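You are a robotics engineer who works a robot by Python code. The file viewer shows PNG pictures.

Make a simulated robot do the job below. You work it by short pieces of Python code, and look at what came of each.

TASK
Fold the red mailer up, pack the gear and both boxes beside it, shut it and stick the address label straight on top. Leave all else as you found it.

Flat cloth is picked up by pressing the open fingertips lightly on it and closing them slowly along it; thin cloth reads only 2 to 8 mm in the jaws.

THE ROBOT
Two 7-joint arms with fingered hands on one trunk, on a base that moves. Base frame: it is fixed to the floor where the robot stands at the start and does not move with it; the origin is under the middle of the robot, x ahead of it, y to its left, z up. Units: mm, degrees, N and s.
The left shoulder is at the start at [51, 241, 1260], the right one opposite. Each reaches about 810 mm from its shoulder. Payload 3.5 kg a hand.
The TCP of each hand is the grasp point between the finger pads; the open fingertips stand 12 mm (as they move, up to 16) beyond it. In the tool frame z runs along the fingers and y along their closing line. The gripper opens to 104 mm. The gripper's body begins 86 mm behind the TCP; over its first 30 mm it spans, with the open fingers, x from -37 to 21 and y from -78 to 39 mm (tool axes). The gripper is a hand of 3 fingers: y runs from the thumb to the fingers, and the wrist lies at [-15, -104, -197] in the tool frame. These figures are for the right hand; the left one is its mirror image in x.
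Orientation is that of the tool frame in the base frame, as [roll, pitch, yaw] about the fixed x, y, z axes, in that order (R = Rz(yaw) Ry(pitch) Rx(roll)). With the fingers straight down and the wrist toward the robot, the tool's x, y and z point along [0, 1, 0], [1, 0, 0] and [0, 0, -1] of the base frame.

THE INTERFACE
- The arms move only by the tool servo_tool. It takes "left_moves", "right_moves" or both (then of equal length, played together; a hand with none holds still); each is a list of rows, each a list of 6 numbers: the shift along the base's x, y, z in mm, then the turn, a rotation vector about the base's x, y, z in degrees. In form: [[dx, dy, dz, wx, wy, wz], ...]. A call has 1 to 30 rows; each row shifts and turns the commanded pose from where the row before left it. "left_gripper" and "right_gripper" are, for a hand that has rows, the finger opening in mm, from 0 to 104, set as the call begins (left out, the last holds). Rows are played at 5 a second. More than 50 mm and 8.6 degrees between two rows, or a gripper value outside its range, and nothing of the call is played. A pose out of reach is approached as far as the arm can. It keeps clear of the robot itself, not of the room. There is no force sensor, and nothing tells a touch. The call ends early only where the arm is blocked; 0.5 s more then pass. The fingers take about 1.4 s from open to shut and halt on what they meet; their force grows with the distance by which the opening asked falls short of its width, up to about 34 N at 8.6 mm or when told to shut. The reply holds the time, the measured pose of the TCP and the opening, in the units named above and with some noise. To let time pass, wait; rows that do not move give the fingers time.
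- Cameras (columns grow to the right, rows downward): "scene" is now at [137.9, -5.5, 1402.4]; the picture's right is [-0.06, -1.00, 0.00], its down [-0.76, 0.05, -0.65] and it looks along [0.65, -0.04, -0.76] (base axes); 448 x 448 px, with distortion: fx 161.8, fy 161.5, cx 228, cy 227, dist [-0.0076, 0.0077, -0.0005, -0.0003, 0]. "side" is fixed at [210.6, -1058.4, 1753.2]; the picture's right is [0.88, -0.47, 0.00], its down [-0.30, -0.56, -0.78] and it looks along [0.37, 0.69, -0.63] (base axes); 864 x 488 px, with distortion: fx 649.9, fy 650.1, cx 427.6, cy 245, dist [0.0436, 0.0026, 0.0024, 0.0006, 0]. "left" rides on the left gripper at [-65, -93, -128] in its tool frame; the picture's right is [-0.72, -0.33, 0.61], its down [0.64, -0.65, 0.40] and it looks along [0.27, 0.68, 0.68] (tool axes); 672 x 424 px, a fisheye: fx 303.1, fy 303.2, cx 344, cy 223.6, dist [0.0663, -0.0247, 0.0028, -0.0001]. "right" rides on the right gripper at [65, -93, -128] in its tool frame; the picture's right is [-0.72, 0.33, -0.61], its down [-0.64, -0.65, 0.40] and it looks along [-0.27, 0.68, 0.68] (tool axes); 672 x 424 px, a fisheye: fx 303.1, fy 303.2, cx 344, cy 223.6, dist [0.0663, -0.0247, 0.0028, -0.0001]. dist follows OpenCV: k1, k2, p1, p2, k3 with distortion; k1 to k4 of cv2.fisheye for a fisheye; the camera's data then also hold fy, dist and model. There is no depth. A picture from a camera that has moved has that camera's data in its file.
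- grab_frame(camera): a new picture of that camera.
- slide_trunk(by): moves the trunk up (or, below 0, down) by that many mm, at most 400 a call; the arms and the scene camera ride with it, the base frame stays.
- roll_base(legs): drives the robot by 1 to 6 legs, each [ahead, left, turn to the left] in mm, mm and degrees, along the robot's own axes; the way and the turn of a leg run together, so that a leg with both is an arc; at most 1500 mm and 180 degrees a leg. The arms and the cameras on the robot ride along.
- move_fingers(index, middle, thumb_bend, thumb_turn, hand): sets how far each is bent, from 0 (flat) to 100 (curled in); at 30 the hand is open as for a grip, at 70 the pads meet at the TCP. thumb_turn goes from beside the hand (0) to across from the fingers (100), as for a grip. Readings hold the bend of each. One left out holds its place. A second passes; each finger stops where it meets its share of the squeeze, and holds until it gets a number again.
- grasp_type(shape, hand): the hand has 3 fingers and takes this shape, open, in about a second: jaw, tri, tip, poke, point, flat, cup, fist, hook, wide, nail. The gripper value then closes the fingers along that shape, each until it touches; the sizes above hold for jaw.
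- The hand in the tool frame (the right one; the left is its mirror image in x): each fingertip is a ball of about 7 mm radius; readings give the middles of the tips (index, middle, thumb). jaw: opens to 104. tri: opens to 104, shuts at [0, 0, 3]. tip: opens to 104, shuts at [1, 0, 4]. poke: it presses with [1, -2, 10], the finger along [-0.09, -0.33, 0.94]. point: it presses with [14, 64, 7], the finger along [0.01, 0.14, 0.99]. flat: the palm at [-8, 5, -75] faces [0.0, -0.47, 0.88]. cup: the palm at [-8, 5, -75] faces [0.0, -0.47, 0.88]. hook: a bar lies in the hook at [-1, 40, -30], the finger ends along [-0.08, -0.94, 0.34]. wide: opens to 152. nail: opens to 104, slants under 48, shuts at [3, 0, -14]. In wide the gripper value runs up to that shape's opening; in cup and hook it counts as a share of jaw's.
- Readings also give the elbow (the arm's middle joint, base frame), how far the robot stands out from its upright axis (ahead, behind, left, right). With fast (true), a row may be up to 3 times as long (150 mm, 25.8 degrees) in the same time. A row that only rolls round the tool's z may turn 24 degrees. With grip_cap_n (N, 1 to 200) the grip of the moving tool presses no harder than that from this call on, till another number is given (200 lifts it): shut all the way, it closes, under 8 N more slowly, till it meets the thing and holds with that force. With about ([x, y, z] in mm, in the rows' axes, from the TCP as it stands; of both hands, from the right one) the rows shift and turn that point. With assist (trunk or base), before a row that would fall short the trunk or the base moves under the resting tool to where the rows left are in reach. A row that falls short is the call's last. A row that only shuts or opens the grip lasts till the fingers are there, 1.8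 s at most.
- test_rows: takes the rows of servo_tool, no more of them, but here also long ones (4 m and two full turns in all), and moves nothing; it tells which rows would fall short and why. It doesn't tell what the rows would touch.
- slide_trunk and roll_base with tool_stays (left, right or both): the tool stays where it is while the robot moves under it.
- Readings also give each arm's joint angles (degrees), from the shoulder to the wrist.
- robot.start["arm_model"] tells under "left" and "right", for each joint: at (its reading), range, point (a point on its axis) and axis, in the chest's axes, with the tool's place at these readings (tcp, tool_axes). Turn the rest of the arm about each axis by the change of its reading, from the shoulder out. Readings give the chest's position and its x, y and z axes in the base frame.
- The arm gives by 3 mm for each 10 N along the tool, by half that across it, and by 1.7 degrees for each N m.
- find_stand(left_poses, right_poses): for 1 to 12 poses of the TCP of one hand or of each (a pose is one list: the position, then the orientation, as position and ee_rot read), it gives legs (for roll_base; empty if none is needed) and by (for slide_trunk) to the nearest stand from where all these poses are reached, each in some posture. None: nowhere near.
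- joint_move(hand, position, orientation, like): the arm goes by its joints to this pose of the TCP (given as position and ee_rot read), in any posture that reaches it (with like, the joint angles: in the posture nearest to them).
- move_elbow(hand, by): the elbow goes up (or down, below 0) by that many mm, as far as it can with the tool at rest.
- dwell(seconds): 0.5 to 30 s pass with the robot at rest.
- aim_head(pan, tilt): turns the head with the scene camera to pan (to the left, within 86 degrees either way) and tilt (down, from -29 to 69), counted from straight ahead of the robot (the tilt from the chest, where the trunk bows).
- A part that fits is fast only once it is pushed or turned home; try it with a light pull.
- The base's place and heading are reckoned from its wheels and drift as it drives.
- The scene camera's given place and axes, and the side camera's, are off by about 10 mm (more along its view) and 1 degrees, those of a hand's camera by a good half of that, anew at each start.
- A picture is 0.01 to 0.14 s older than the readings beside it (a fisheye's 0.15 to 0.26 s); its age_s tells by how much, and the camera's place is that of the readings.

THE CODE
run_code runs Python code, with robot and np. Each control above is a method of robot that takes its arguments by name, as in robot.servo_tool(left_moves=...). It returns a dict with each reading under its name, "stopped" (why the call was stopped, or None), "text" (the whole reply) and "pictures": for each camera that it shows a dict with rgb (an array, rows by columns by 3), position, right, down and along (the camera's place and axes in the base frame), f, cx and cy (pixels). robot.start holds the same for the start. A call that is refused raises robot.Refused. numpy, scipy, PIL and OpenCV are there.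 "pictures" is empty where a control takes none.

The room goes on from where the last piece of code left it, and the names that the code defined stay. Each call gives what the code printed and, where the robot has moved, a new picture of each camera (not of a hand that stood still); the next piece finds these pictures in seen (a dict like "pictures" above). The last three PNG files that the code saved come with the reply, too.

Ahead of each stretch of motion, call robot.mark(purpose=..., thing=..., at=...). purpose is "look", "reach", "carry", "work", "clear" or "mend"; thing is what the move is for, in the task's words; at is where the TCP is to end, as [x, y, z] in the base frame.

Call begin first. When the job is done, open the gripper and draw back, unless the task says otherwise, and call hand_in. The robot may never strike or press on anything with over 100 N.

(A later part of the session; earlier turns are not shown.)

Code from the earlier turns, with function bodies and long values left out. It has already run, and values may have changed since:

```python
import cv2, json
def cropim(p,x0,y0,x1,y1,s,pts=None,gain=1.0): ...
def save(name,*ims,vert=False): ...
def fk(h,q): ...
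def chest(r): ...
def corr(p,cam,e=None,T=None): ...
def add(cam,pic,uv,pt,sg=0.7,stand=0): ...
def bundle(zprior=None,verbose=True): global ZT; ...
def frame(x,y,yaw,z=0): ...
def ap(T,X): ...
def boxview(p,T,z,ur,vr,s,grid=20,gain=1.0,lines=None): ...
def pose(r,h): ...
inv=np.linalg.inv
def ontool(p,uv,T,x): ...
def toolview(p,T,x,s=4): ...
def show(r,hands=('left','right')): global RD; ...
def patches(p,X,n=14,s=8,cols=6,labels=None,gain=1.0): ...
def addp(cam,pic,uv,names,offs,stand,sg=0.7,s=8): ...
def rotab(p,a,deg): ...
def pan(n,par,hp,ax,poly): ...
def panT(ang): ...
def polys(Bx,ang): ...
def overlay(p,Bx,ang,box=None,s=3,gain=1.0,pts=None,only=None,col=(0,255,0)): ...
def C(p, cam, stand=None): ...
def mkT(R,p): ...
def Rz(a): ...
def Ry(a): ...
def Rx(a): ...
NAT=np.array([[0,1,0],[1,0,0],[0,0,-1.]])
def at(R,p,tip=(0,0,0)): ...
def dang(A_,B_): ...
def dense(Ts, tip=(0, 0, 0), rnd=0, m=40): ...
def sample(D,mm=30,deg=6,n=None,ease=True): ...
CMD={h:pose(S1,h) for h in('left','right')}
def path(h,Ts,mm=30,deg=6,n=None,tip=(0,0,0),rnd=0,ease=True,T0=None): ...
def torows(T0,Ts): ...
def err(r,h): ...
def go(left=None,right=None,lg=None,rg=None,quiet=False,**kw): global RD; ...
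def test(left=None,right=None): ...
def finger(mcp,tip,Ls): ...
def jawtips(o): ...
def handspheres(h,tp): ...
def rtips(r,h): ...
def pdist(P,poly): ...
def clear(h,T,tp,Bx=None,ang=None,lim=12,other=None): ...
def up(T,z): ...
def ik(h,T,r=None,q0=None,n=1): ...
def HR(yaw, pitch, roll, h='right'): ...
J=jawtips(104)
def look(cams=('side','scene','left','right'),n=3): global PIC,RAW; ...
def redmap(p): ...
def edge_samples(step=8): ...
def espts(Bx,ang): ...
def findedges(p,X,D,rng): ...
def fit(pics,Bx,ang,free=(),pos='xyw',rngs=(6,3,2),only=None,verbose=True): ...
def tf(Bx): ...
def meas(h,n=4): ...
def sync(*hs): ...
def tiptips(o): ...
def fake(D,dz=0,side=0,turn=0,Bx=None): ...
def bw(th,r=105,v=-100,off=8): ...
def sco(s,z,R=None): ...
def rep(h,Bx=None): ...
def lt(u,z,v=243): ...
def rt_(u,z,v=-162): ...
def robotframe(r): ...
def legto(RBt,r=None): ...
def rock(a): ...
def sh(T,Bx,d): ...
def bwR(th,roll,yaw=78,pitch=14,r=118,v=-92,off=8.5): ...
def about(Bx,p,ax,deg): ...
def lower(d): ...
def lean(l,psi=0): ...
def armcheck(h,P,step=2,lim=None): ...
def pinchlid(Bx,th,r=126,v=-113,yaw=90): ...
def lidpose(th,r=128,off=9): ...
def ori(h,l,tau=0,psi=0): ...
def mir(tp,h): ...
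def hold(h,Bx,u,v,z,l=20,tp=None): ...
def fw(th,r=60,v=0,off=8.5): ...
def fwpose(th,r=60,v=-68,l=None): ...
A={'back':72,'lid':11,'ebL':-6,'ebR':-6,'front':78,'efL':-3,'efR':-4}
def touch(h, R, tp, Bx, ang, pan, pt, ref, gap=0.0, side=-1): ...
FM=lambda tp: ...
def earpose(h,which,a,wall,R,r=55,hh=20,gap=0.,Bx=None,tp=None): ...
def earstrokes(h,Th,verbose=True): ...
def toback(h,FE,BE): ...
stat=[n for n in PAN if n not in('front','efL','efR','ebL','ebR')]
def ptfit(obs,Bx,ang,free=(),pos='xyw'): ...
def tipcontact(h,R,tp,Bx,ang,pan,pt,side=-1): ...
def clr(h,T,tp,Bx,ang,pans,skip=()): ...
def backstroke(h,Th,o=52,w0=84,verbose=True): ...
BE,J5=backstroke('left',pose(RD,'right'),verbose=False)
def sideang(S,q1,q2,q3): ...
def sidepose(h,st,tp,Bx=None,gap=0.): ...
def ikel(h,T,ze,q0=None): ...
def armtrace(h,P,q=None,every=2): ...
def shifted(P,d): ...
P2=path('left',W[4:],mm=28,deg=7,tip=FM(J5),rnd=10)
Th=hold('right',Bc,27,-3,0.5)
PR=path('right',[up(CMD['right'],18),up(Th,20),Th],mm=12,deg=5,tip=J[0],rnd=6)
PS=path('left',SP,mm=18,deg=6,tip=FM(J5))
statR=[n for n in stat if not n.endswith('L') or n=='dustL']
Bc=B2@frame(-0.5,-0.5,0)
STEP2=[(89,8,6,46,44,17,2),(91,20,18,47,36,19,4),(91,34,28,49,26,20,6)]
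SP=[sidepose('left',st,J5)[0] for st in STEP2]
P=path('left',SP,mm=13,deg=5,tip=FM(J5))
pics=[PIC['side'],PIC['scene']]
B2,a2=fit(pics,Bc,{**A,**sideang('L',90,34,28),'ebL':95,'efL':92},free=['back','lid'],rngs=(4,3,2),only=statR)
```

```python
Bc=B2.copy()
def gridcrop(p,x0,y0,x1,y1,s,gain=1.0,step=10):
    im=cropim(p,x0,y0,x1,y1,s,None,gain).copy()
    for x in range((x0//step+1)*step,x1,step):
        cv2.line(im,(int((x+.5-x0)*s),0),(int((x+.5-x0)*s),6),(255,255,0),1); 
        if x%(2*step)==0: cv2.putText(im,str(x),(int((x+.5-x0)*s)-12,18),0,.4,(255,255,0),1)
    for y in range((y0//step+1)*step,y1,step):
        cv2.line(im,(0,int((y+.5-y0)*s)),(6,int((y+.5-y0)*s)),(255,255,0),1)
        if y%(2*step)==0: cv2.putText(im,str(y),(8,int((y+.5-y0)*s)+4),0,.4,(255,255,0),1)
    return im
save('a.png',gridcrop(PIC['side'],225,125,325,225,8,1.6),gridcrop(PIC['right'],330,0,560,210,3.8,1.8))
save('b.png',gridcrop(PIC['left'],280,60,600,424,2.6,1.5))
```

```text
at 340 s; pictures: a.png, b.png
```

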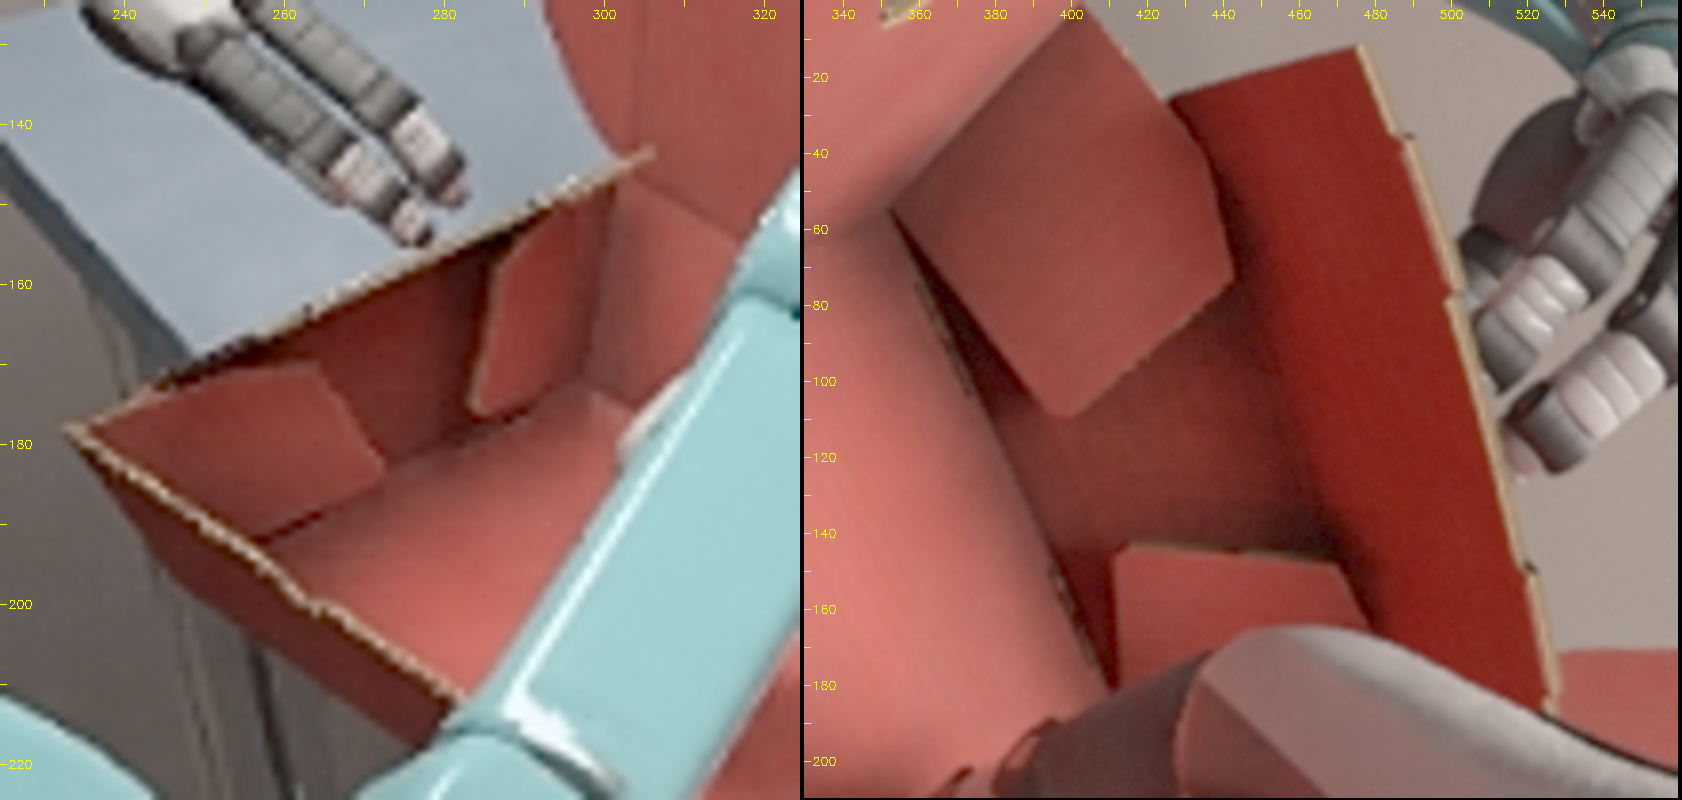

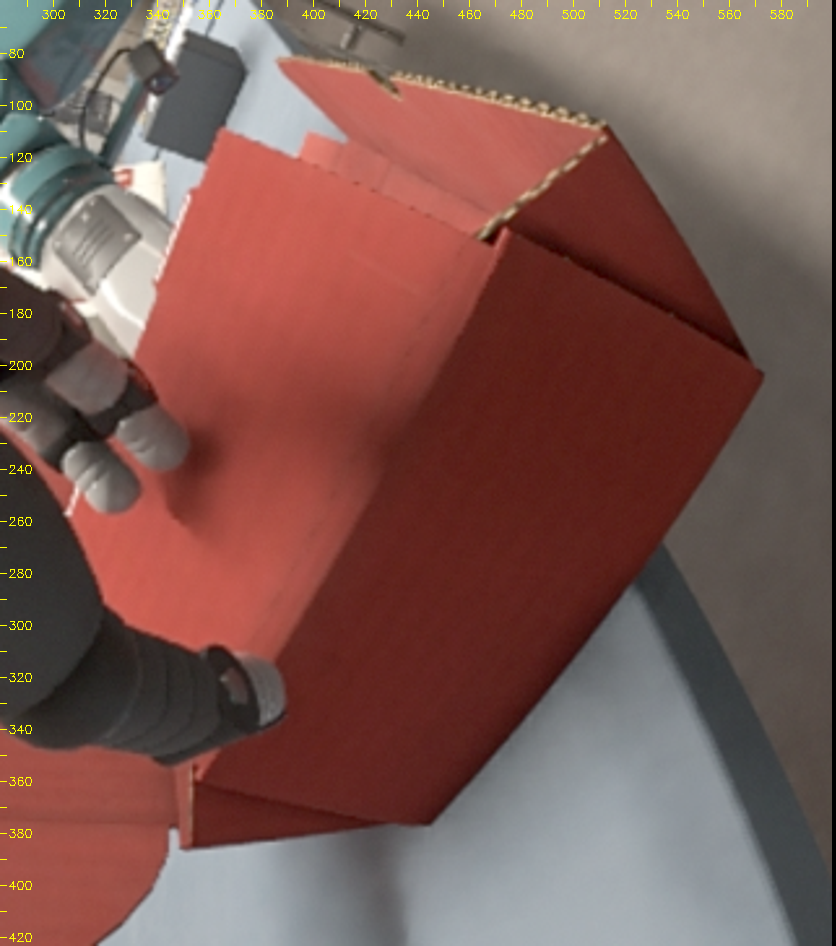

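```python
S_,Sc,Lp,Rp_=PIC['side'],PIC['scene'],PIC['left'],PIC['right']
obs=[(Lp,'outL',(-79,126,-2),(573,204)),(Lp,'outL',(79,126,-2),(445,377)),(Lp,'outL',(-79,200,-2),(475,147)),(Lp,'outL',(79,200,-2),(356,361)),(Lp,'inL',(-72.5,279,-2),(364,109)),(Lp,'front',(-152,122.5,-2),(513,107)),(Lp,'back',(152,122.5,-2),(353,386)),
(Rp_,'floor',(-78,122),(352,54)),(Rp_,'inL',(-72.5,279),(476,12)),(Rp_,'inL',(72.5,279),(527,187)),(Rp_,'efL',(-134,197),(443,73)),(Rp_,'efL',(-81,197),(397,112)),(Rp_,'ebL',(134,197),(470,148)),(Rp_,'ebL',(81,197),(412,142)),
(S_,'ebL',(81,197),(283.5,177)),(S_,'ebL',(134,197),(286,157)),(S_,'efL',(-134,197),(263.5,170)),(S_,'efL',(-81,197),(273,184)),(S_,'inL',(72.5,279),(306,143.5)),(S_,'front',(-152,122.5),(233,178)),(S_,'floor',(78,122),(298.5,173.5))]
B3,a3=ptfit(obs,Bc,{**A,**sideang('L',98,34,20),'ebL':115,'efL':105},free=['outL','topL','inL','efL','ebL','front','back'])
T_=panT(a3)
for n,q in (('ebL',(134,197)),('ebL',(147,172)),('ebL',(150,122.5)),('efL',(-134,197)),('efL',(-147,172)),('outL',(0,200)),('inL',(0,207)),('inL',(0,279))): print(n,q,ap(T_[n],np.array([q[0],q[1],-1.])).round(1))
rep('left',B3)
save('b.png',overlay(PIC['left'],B3,a3,box=(0,0,672,424),s=1.2),overlay(PIC['right'],B3,a3,box=(0,0,672,424),s=1.2))
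```

```text
ptfit (array([569.6, 190.8, 803.2]), array([ 0.  ,  0.  , 11.49])) {'back': 66.8, 'lid': 8.5, 'ebL': 114.0, 'ebR': -6.0, 'front': 69.1, 'efL': 111.4, 'efR': -4.0, 'outL': 96.6, 'topL': -42.4, 'inL': 92.2} res [2.8 0.3 6.9 3.4 6.9 6.2 0.9 4.5 5.6 4.1 1.9 1.5 0.7 0.6 1.7 1.3 1.9 1.8
 4.  2.8 2.8]
ebL (134, 197) [37.5 92.2 77.3]
ebL (147, 172) [ 63.6 102.4  80.2]
ebL (150, 122.5) [106.4 122.5  65.2]
efL (-134, 197) [-33.2  95.3  76. ]
efL (-147, 172) [-59.5 104.4  79.9]
outL (0, 200) [  0.  117.5  72.5]
inL (0, 207) [  0.  121.6  78.2]
inL (0, 279) [  0.   61.6 118.1]
  left tips tool [[-5.7, 33.0, 2.7], [11.0, 32.5, 4.0], [0.2, -34.1, 3.2]] box [[2.9, 86.9, 110.0], [18.6, 86.6, 116.1], [19.7, 149.5, 91.7]]
at 340 s; pictures: b.png
```

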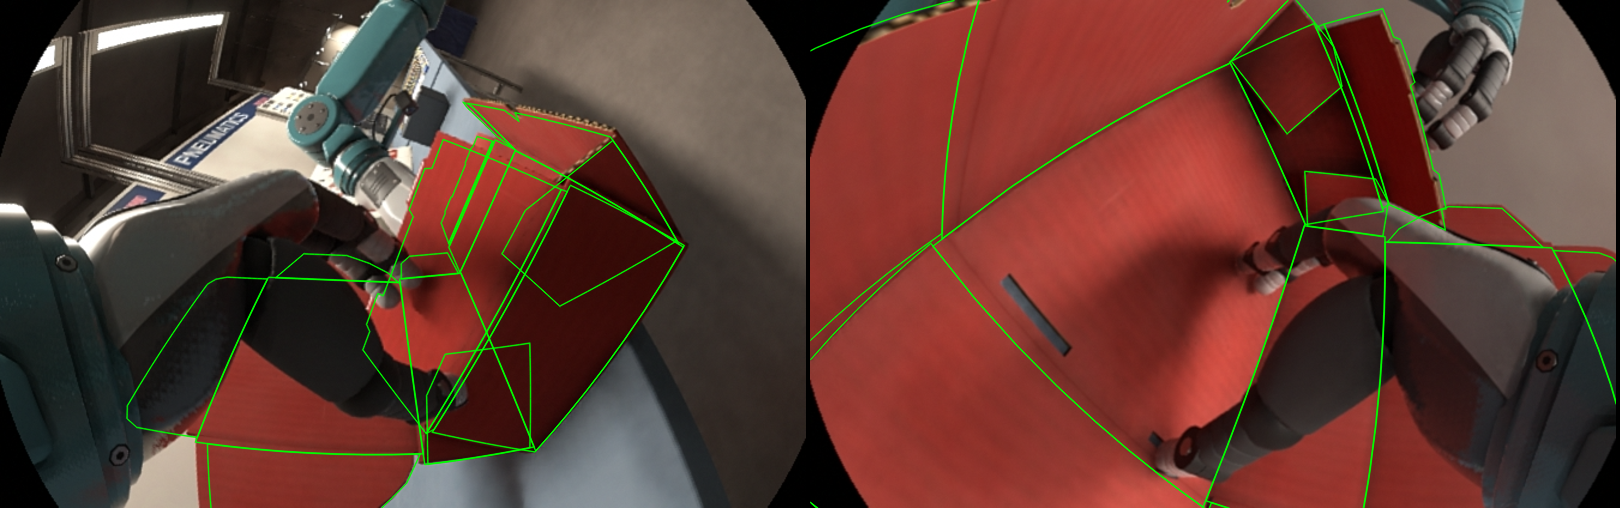

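```python
Bc=Bc@frame(-0.5,-0.8,0.3)
def sp(h,l,tau,u,v,z,tp,ref=None,Bx=None):
    s=1 if h=='left' else -1
    return (Bc if Bx is None else Bx)@at(ori(h,l,tau),(u,s*v,z),FM(tp) if ref is None else tp[ref])
T1=sp('left',20,22,6,81,98,J5); T2=sp('left',15,22,6,78,84,J5)
print(ap(inv(Bc)@T2,J5).round(1))
P=path('left',[T1,T2],mm=9,deg=4,tip=FM(J5))
robot.mark(purpose='work',thing='left inner wall of the red mailer',at=[float(x) for x in T2[:3,3]])
r=go(left=P)
rep('right',Bc);rep('left',Bc)
look(n=1)
a2={**A,**sideang('L',90,50,45),'ebL':95,'efL':95,'front':80,'back':80}
save('a.png',gridcrop(PIC['side'],225,105,345,225,7,1.6),gridcrop(PIC['right'],330,0,560,210,3.8,1.8))
save('b.png',overlay(PIC['left'],Bc,a2,box=(0,0,672,424),s=1.2),overlay(PIC['right'],Bc,a2,box=(0,0,672,424),s=1.2))
```

```text
[[ -2.3  78.4  82. ]
 [ 14.3  77.6  86. ]
 [  9.7 140.2  60.5]]
t 342.4 stopped None base [48.6, 226.6, 5.5] chest [107.4, 236.3, 1171.7]
  left [517.0, 364.8, 887.5] [156.1, -14.8, 18.1] open 53.0 jaw bend [49.0, 50.0, 51.0, 100.0] q [31.4, 36.1, -28.5, 112.4, 77.3, -57.2, -51.5] elb [209.7, 655.3, 946.8]
  err left [ 0.3 -0.8  9.4] [-1.8 -0.4 -0.1]
  err right [2.  0.2 4.1] [-0.4 -0.7  0.4]
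  right tips tool [[6.6, 59.7, 1.2], [-12.6, 59.1, 3.6], [0.7, -58.2, 2.2]] box [[22.2, -3.9, 5.9], [41.1, -3.6, 10.4], [33.9, -121.3, 5.5]]
  left tips tool [[-4.9, 34.6, 4.0], [11.0, 32.5, 4.0], [0.2, -34.1, 3.2]] box [[-1.3, 75.9, 93.1], [14.3, 77.9, 96.3], [10.1, 139.1, 68.2]]
at 345 s; pictures: scene, left, side, a.png, b.png
```

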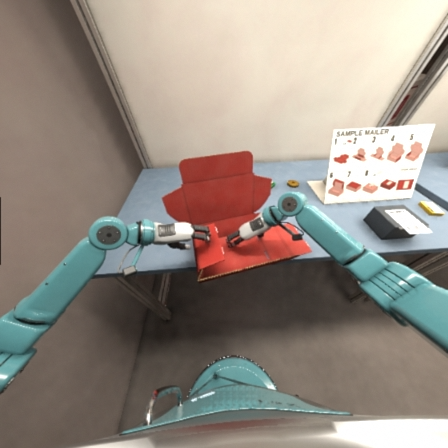

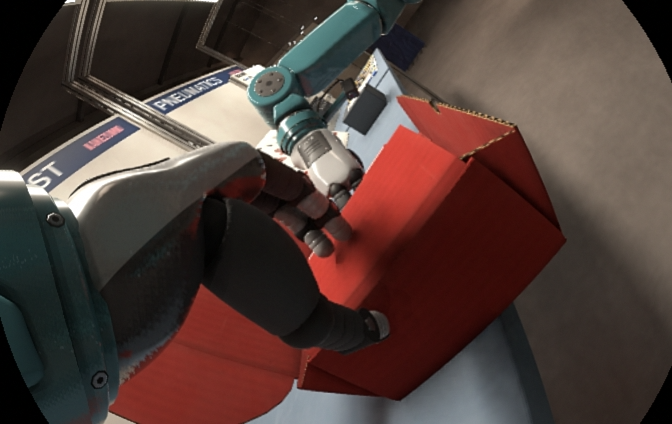

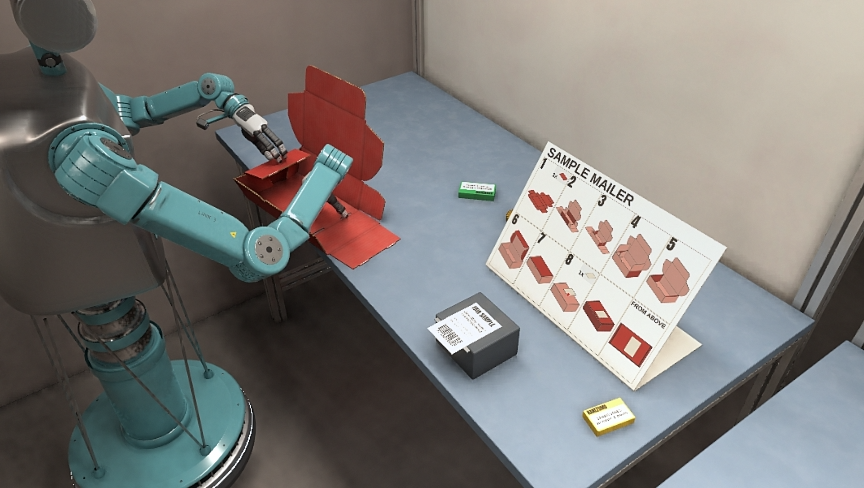

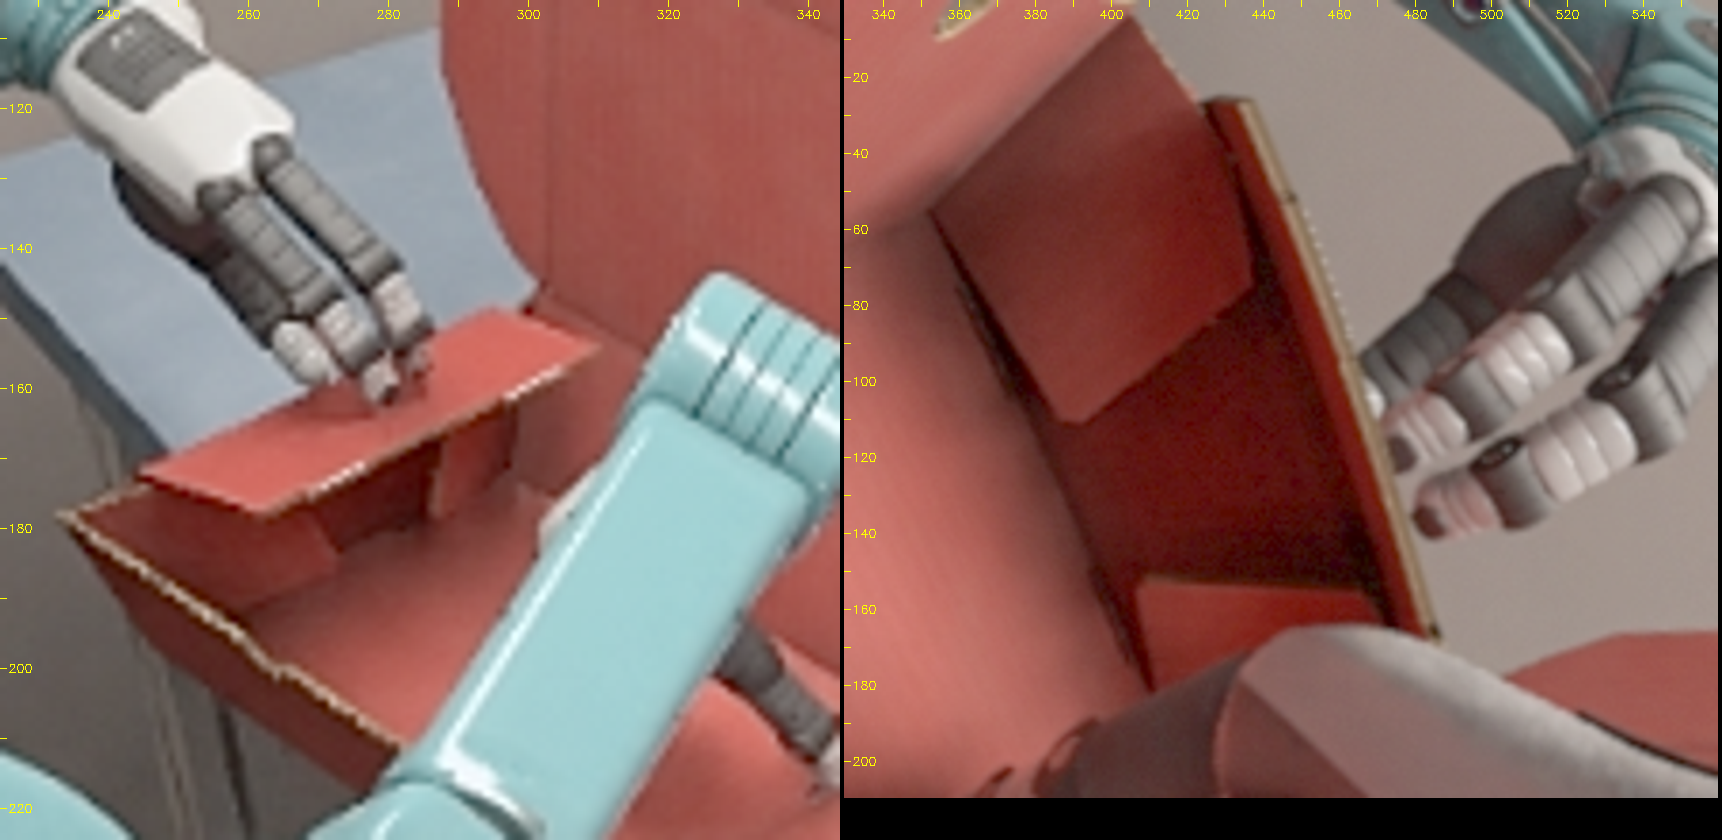

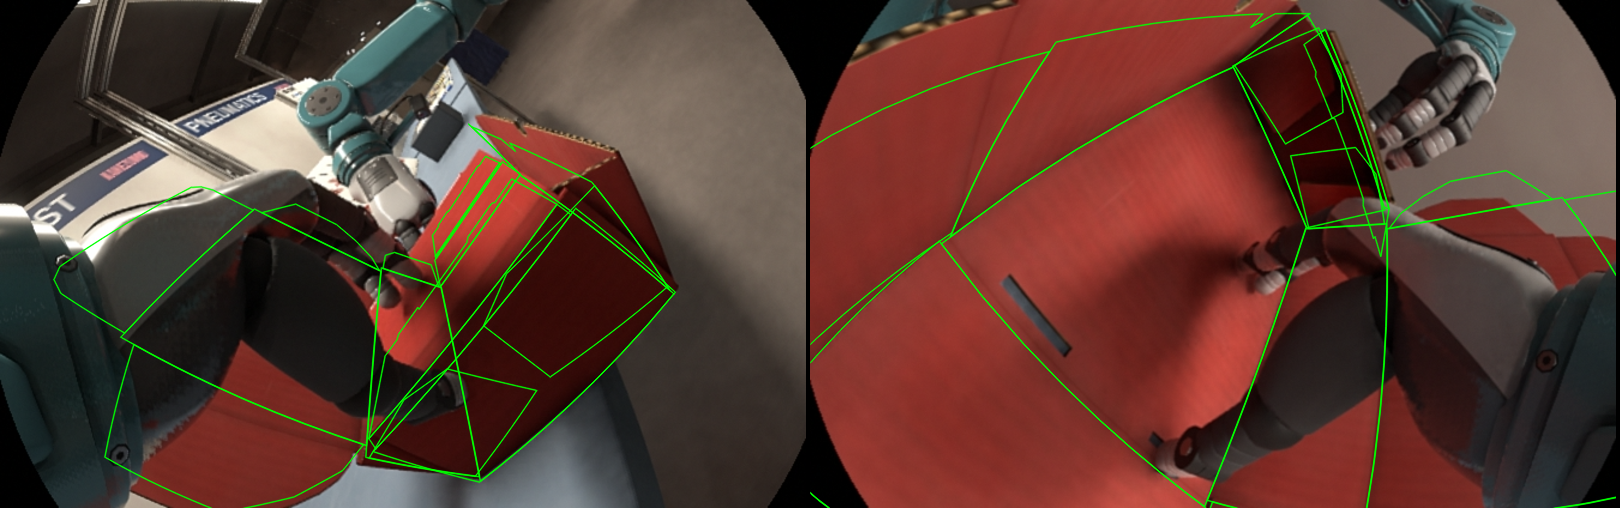

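```python
W=[sp('left',18,22,6,84,112,J5),sp('left',20,22,6,112,130,J5),sp('left',22,24,6,160,130,J5),sp('left',22,24,8,205,112,J5),sp('left',22,22,12,240,110,J5)]
P=path('left',W,mm=20,deg=5,tip=FM(J5),rnd=10); armcheck('left',P,step=1)
robot.mark(purpose='mend',thing='left side wall of the red mailer',at=[float(x) for x in P[-1][:3,3]])
r=go(left=P)
rep('right',Bc);rep('left',Bc)
look(n=1)
pics=[PIC['side'],PIC['scene']]
B2,a2=fit(pics,Bc,{**A,**sideang('L',45,15,10),'ebL':85,'efL':82,'front':71},free=['back','lid'],rngs=(4,3,2),only=statR); print(tf(B2))
save('a.png',overlay(PIC['side'],B2,a2,s=4),overlay(PIC['scene'],B2,a2,s=4.5))
save('b.png',overlay(PIC['left'],B2,a2,box=(0,0,672,424),s=1.2),overlay(PIC['right'],B2,a2,box=(0,0,672,424),s=1.2))
```

```text
left elbow l 627.0 707.0 elbow z min 948.0 f there 285.0 wrist l 467.0 622.0 z min 1031.0 ik err 0.0 q [ 10.  55.  -2. 114. 102. -59. -77.]
t 349.2 stopped None base [48.6, 226.5, 5.5] chest [109.2, 236.1, 1171.4]
  left [475.6, 524.8, 904.7] [158.0, -21.7, 17.3] open 51.0 jaw bend [50.0, 50.0, 51.0, 100.0] q [10.4, 55.4, -2.6, 113.6, 103.0, -59.2, -77.4] elb [115.8, 728.4, 998.2]
  err left [1.3 2.7 0.6] [-0.1  0.3 -0.4]
  err right [2.3 0.2 4.2] [-0.4 -0.6  0.4]
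  right tips tool [[6.6, 59.7, 1.2], [-12.6, 59.1, 3.6], [0.7, -58.2, 2.2]] box [[22.5, -3.9, 6.1], [41.3, -3.7, 10.5], [34.1, -121.4, 5.6]]
  left tips tool [[-5.9, 33.2, 3.8], [11.0, 32.5, 4.0], [0.2, -34.1, 3.2]] box [[6.0, 242.1, 107.6], [21.9, 242.5, 113.4], [21.2, 304.6, 86.9]]
fit {'x': np.float64(0.3), 'y': np.float64(0.9), 'w': np.float64(-0.3), 'back': np.float64(1.4), 'lid': np.float64(-0.7)} sd [0.6 0.6 0.2 1.  1.2] n [156, 152] med 0.34 {'back': np.float64(70.4), 'lid': np.float64(7.8), 'ebL': 85, 'ebR': -6, 'front': 71, 'efL': 82, 'efR': -4, 'outL': 45, 'topL': 15, 'inL': 10}
(array([571.5, 193.6, 803.2]), array([ 0. ,  0. , 10.6]))
at 352 s; pictures: scene, left, side, a.png, b.png
```

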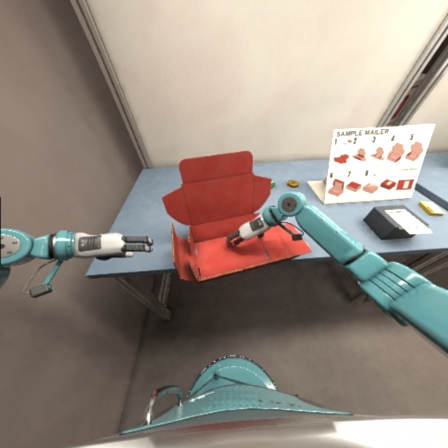

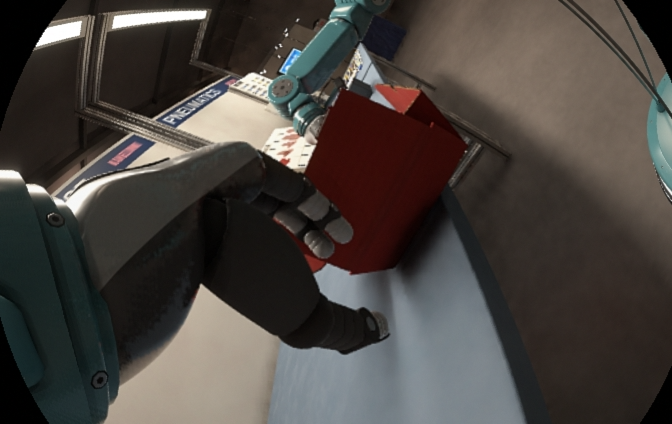

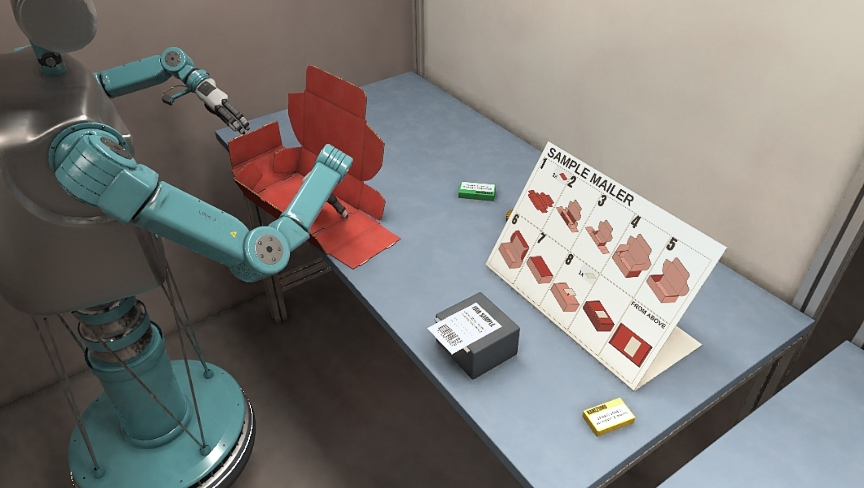

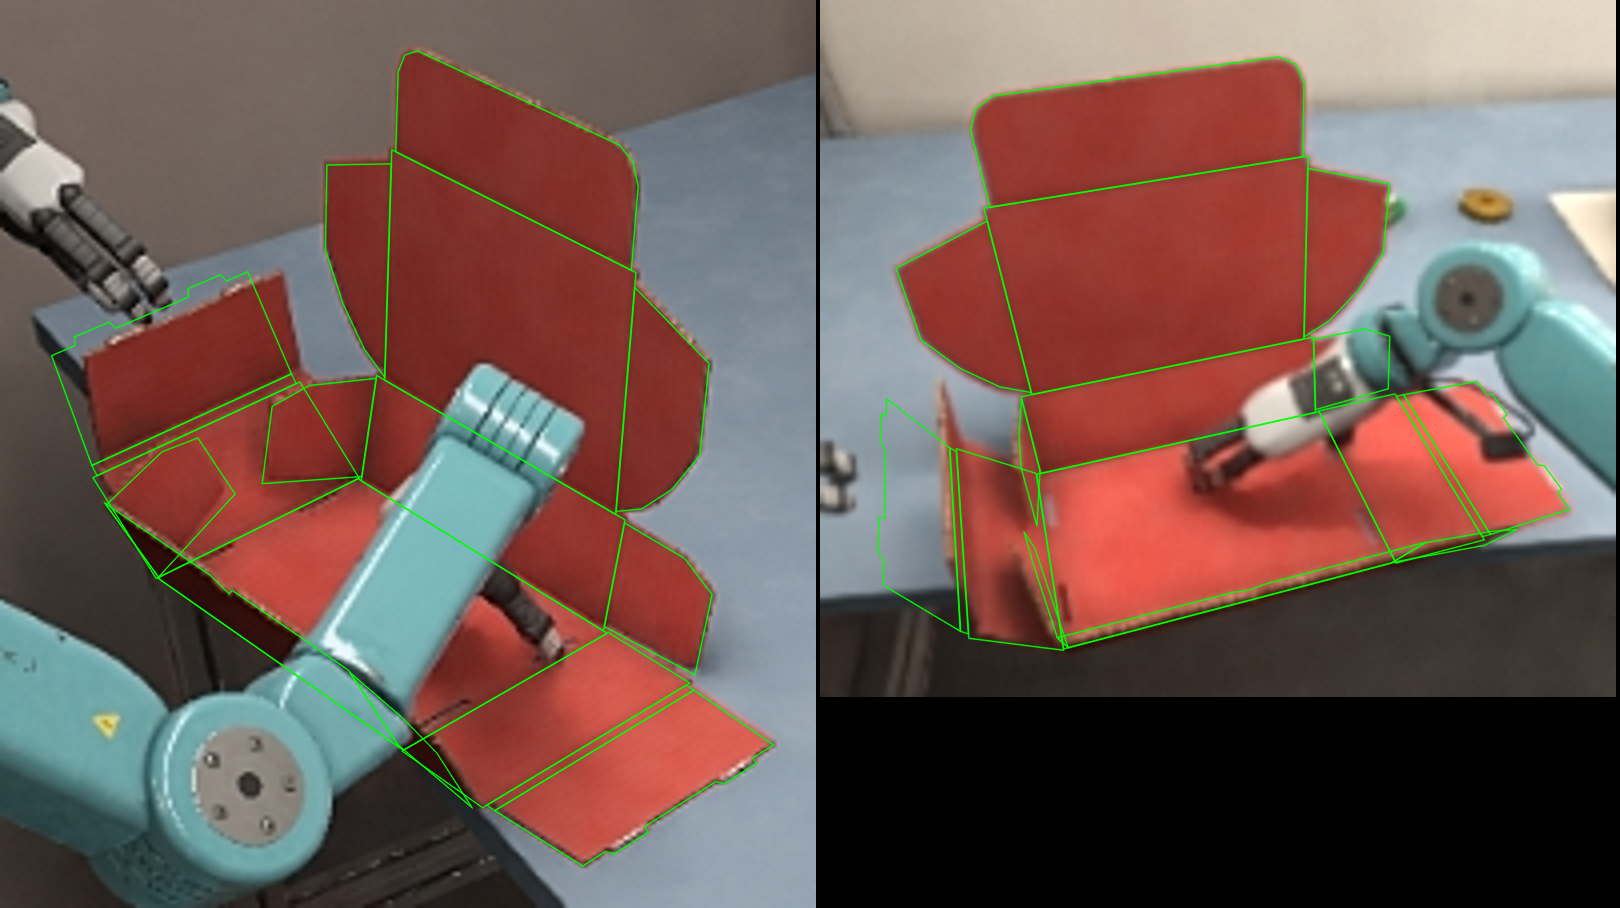

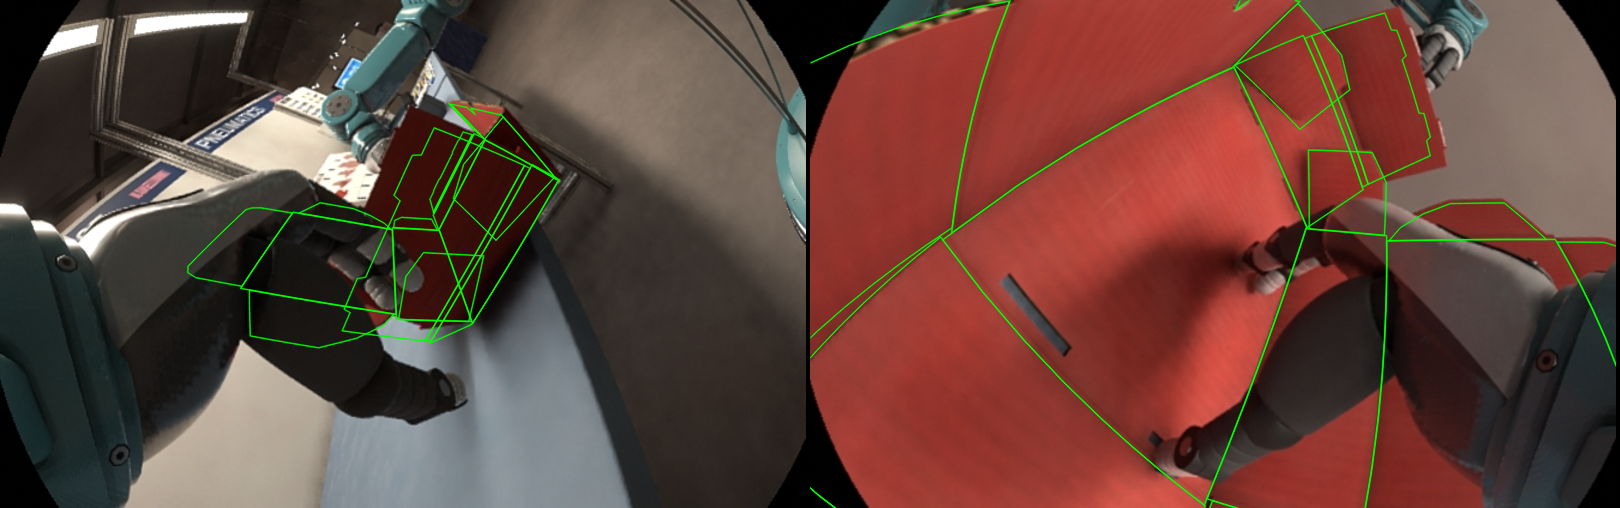

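```python
Bc=B2@frame(-0.5,-0.7,0.15)
S_,Sc,Lp,Rp_=PIC['side'],PIC['scene'],PIC['left'],PIC['right']
A.update(back=70,lid=8,ebL=84,efL=80,front=70,outL=52,topL=26,inL=22)
B3,a3=fit([S_,Lp,Rp_],Bc,A,free=['outL','topL+inL'],pos='',rngs=(6,4,2),only=['outL','inL','topL']); A.update(a3)
def dustpose(back,lid,h='left',l=14,tau=12,psi=-12,pt=(250,158),gap=0):
    s=1 if h=='left' else -1
    return touch(h,ori(h,l,tau,psi),J5,Bc,{**A,'back':back,'lid':lid},'dust'+('L' if s>0 else 'R'),(pt[0],s*pt[1]),FM(J5),gap)
D0,n0,_=dustpose(70,8,gap=6); D1,n1,_=dustpose(80,8); D2,n2,_=dustpose(90,9)
for T,b,n in((D0,70,n0),(D1,80,n1),(D2,90,n2)): print(n,ap(inv(Bc)@T,J5).round().tolist(),clear('left',T,J5,Bc,{**A,'back':b},lim=15))
Wd=[sp('left',16,14,60,228,150,J5),sh(D0,Bc,(2,55,0)),D0]
Pd=path('left',Wd,mm=30,deg=6,tip=FM(J5),rnd=14)+path('left',[D1,D2],mm=14,tip=FM(J5),T0=D0)
for T in Pd: print(ap(inv(Bc)@T,FM(J5)).round(),clear('left',T,J5,Bc,A,lim=10))
armtrace('left',Pd,every=3); test(left=Pd)
def hold2(Bx,u,v,z,beta,tp=J): return Bx@at(Ry(beta)@NAT,(u,v,z),FM(tp))
for beta in(20,25,29):
    T=hold2(Bc,18,-25,6,beta); print(beta,ap(inv(Bc)@T,J).round().tolist(),clear('right',T,J,Bc,{**A,'front':90,'back':86},lim=25))
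```

```text
fit {'outL': np.float64(2.8), 'topL+inL': np.float64(-5.3)} sd [0.5 0.6] n [42, 36, 26] med 0.58 {'back': 70, 'lid': 8, 'ebL': 84, 'ebR': -6, 'front': 70, 'efL': 80, 'efR': -4, 'outL': np.float64(54.8), 'topL': np.float64(20.7), 'inL': np.float64(16.7)}
index1 [[159.0, 157.0, 153.0], [176.0, 159.0, 157.0], [154.0, 222.0, 142.0]] {'dustL': (6, 'index1')}
index1 [[113.0, 157.0, 167.0], [129.0, 159.0, 171.0], [108.0, 222.0, 156.0]] {'dustL': (0, 'index1')}
middle3 [[75.0, 157.0, 171.0], [92.0, 159.0, 175.0], [70.0, 222.0, 160.0]] {'dustL': (-2, 'middle3')}
[ 24. 237. 120.] {}
[ 44. 232. 137.] {}
[ 67. 227. 150.] {}
[ 95. 223. 152.] {}
[123. 219. 153.] {}
[152. 215. 154.] {}
[169. 198. 155.] {}
[168. 171. 155.] {'dustL': (9, 'index1')}
[167. 158. 155.] {'dustL': (6, 'index1')}
[160. 158. 157.] {'dustL': (1, 'index1')}
[149. 158. 161.] {'dustL': (-6, 'index1')}
[137. 158. 164.] {'dustL': (-9, 'middle2')}
[126. 158. 167.] {'dustL': (-7, 'index3')}
[114. 158. 170.] {'dustL': (0, 'index3')}
[102. 158. 171.] {}
[ 89. 158. 172.] {}
[ 83. 158. 173.] {}
0 elb [ 218.  709. 1003.] wr [ 476.  617. 1061.] q [ 16.  56.  -6. 113. 100. -61. -71.] 0.0
3 elb [ 301.  683. 1015.] wr [ 547.  597. 1116.] q [ 42.  50. -19. 102.  90. -72. -56.] 0.0
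6 elb [ 355.  644. 1023.] wr [ 606.  571. 1125.] q [ 55.  41. -26.  88.  80. -72. -51.] 0.0
9 elb [ 366.  628. 1018.] wr [ 605.  530. 1127.] q [ 56.  37. -29.  90.  76. -71. -45.] 0.0
12 elb [ 349.  643. 1014.] wr [ 571.  523. 1137.] q [ 53.  41. -28. 101.  75. -72. -38.] 0.0
15 elb [ 332.  657. 1011.] wr [ 535.  516. 1142.] q [ 49.  44. -26. 111.  74. -72. -32.] 0.0
16 elb [ 329.  660. 1011.] wr [ 529.  515. 1143.] q [ 48.  44. -26. 112.  74. -71. -31.] 0.0
left every row is in reach
left fingertips at the last pose, as now bent (base frame): [[569.0, 431.0, 974.0], [584.0, 439.0, 978.0], [545.0, 493.0, 963.0]]
20 [[18.0, -17.0, 6.0], [18.0, -34.0, 6.0], [-92.0, -23.0, 48.0]] {'table': (1, 'middle3'), 'floor': (-1, 'middle3'), 'front': (-10, 'thumb2')}
25 [[18.0, -17.0, 7.0], [18.0, -34.0, 5.0], [-88.0, -23.0, 57.0]] {'table': (0, 'middle3'), 'floor': (-2, 'middle3'), 'front': (-10, 'thumb3')}
29 [[18.0, -16.0, 7.0], [18.0, -33.0, 5.0], [-85.0, -22.0, 64.0]] {'table': (0, 'middle3'), 'floor': (-2, 'middle3'), 'front': (-9, 'thumb3')}
at 355 s; pictures: scene, side
```

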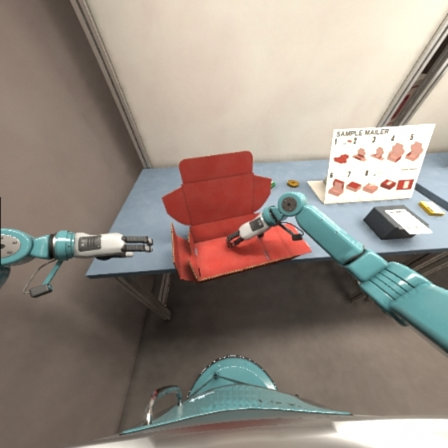

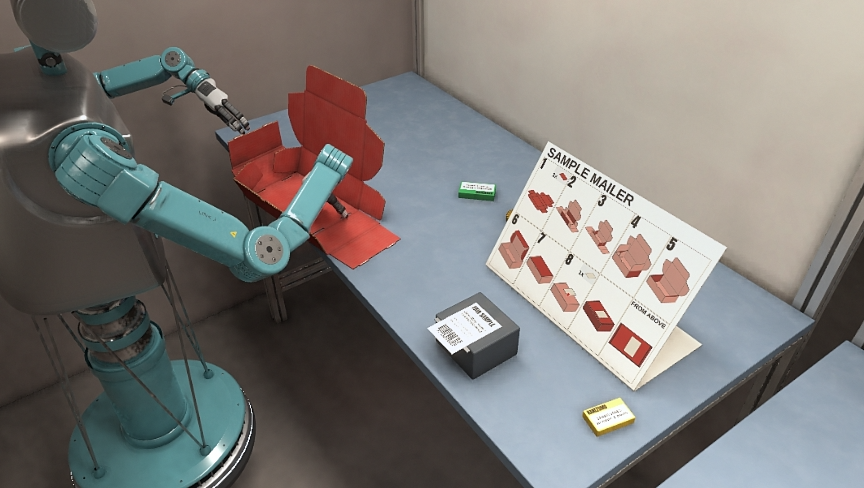

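```python
_hs0=handspheres
def handspheres(h,tp):
    tp=np.array(tp,float)
    if tp[0][0]<tp[1][0]: tp=tp*[-1,1,1]
    return _hs0(h,tp)
D0,n0,_=dustpose(70,8,gap=6); D1,n1,_=dustpose(80,8); D2,n2,_=dustpose(91,10)
for T,b,n in((D0,70,n0),(D1,80,n1),(D2,90,n2)): print(n,ap(inv(Bc)@T,J5).round().tolist())
Wd=[sp('left',16,14,60,228,150,J5),sh(D0,Bc,(2,55,0)),D0]
Pd=path('left',Wd,mm=30,deg=6,tip=FM(J5),rnd=14)+path('left',[D1,D2],mm=14,tip=FM(J5),T0=D0)
robot.mark(purpose='mend',thing='back wall of the red mailer',at=[float(x) for x in Pd[-1][:3,3]])
r=go(left=Pd)
rep('right',Bc);rep('left',Bc)
look(n=1)
pics=[PIC['side'],PIC['scene']]
B2,a2=fit(pics,Bc,{**A,'back':88},free=['back','lid'],pos='',rngs=(8,5,3),only=['lid','tuck','dustR'])
B2,a2=fit(pics,Bc,a2,free=['back','lid'],rngs=(3,2),only=statR); print(tf(B2))
save('a.png',overlay(PIC['side'],B2,a2,s=4),overlay(PIC['scene'],B2,a2,s=4.5))
save('b.png',overlay(PIC['left'],B2,a2,box=(0,0,672,424),s=1.2),overlay(PIC['right'],B2,a2,box=(0,0,672,424),s=1.2))
```

```text
index1 [[164.0, 157.0, 152.0], [181.0, 159.0, 156.0], [159.0, 222.0, 141.0]]
index1 [[119.0, 157.0, 167.0], [135.0, 159.0, 170.0], [114.0, 222.0, 156.0]]
index1 [[72.0, 157.0, 172.0], [88.0, 159.0, 175.0], [67.0, 222.0, 161.0]]
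t 359.6 stopped None base [48.6, 226.6, 5.5] chest [109.2, 236.1, 1171.4]
  left [555.7, 462.3, 973.7] [168.2, -13.8, 29.4] open 51.2 jaw bend [50.0, 50.0, 51.0, 100.0] q [48.8, 45.5, -27.4, 112.4, 74.9, -70.8, -30.1] elb [249.1, 698.3, 1015.7]
  err left [0.5 0.5 0.6] [ 0.1  0.3 -0.1]
  err right [2.1 0.4 4.2] [-0.4 -0.6  0.4]
  right tips tool [[6.6, 59.7, 1.2], [-12.6, 59.1, 3.6], [0.7, -58.2, 2.2]] box [[22.6, -3.8, 6.1], [41.5, -3.5, 10.5], [34.5, -121.3, 5.6]]
  left tips tool [[-5.9, 33.2, 3.8], [11.0, 32.5, 4.0], [0.2, -34.1, 3.2]] box [[72.7, 156.4, 172.1], [88.7, 160.5, 175.8], [68.0, 222.9, 160.7]]
fit {'back': np.float64(-6.1), 'lid': np.float64(10.7)} sd [1.4 1.8] n [81, 69] med 0.75 {'back': np.float64(81.9), 'lid': np.float64(18.7), 'ebL': 84, 'ebR': -6, 'front': 70, 'efL': 80, 'efR': -4, 'outL': np.float64(54.8), 'topL': np.float64(20.7), 'inL': np.float64(16.7)}
fit {'x': np.float64(-3.8), 'y': np.float64(-0.2), 'w': np.float64(1.7), 'back': np.float64(3.9), 'lid': np.float64(-5.9)} sd [0.6 0.7 0.2 1.  1.2] n [168, 161] med 0.54 {'back': np.float64(85.8), 'lid': np.float64(12.8), 'ebL': 84, 'ebR': -6, 'front': 70, 'efL': 80, 'efR': -4, 'outL': np.float64(54.8), 'topL': np.float64(20.7), 'inL': np.float64(16.7)}
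(array([567.5, 191.9, 803.2]), array([ 0.  ,  0.  , 12.46]))
at 363 s; pictures: scene, left, side, a.png, b.png
```

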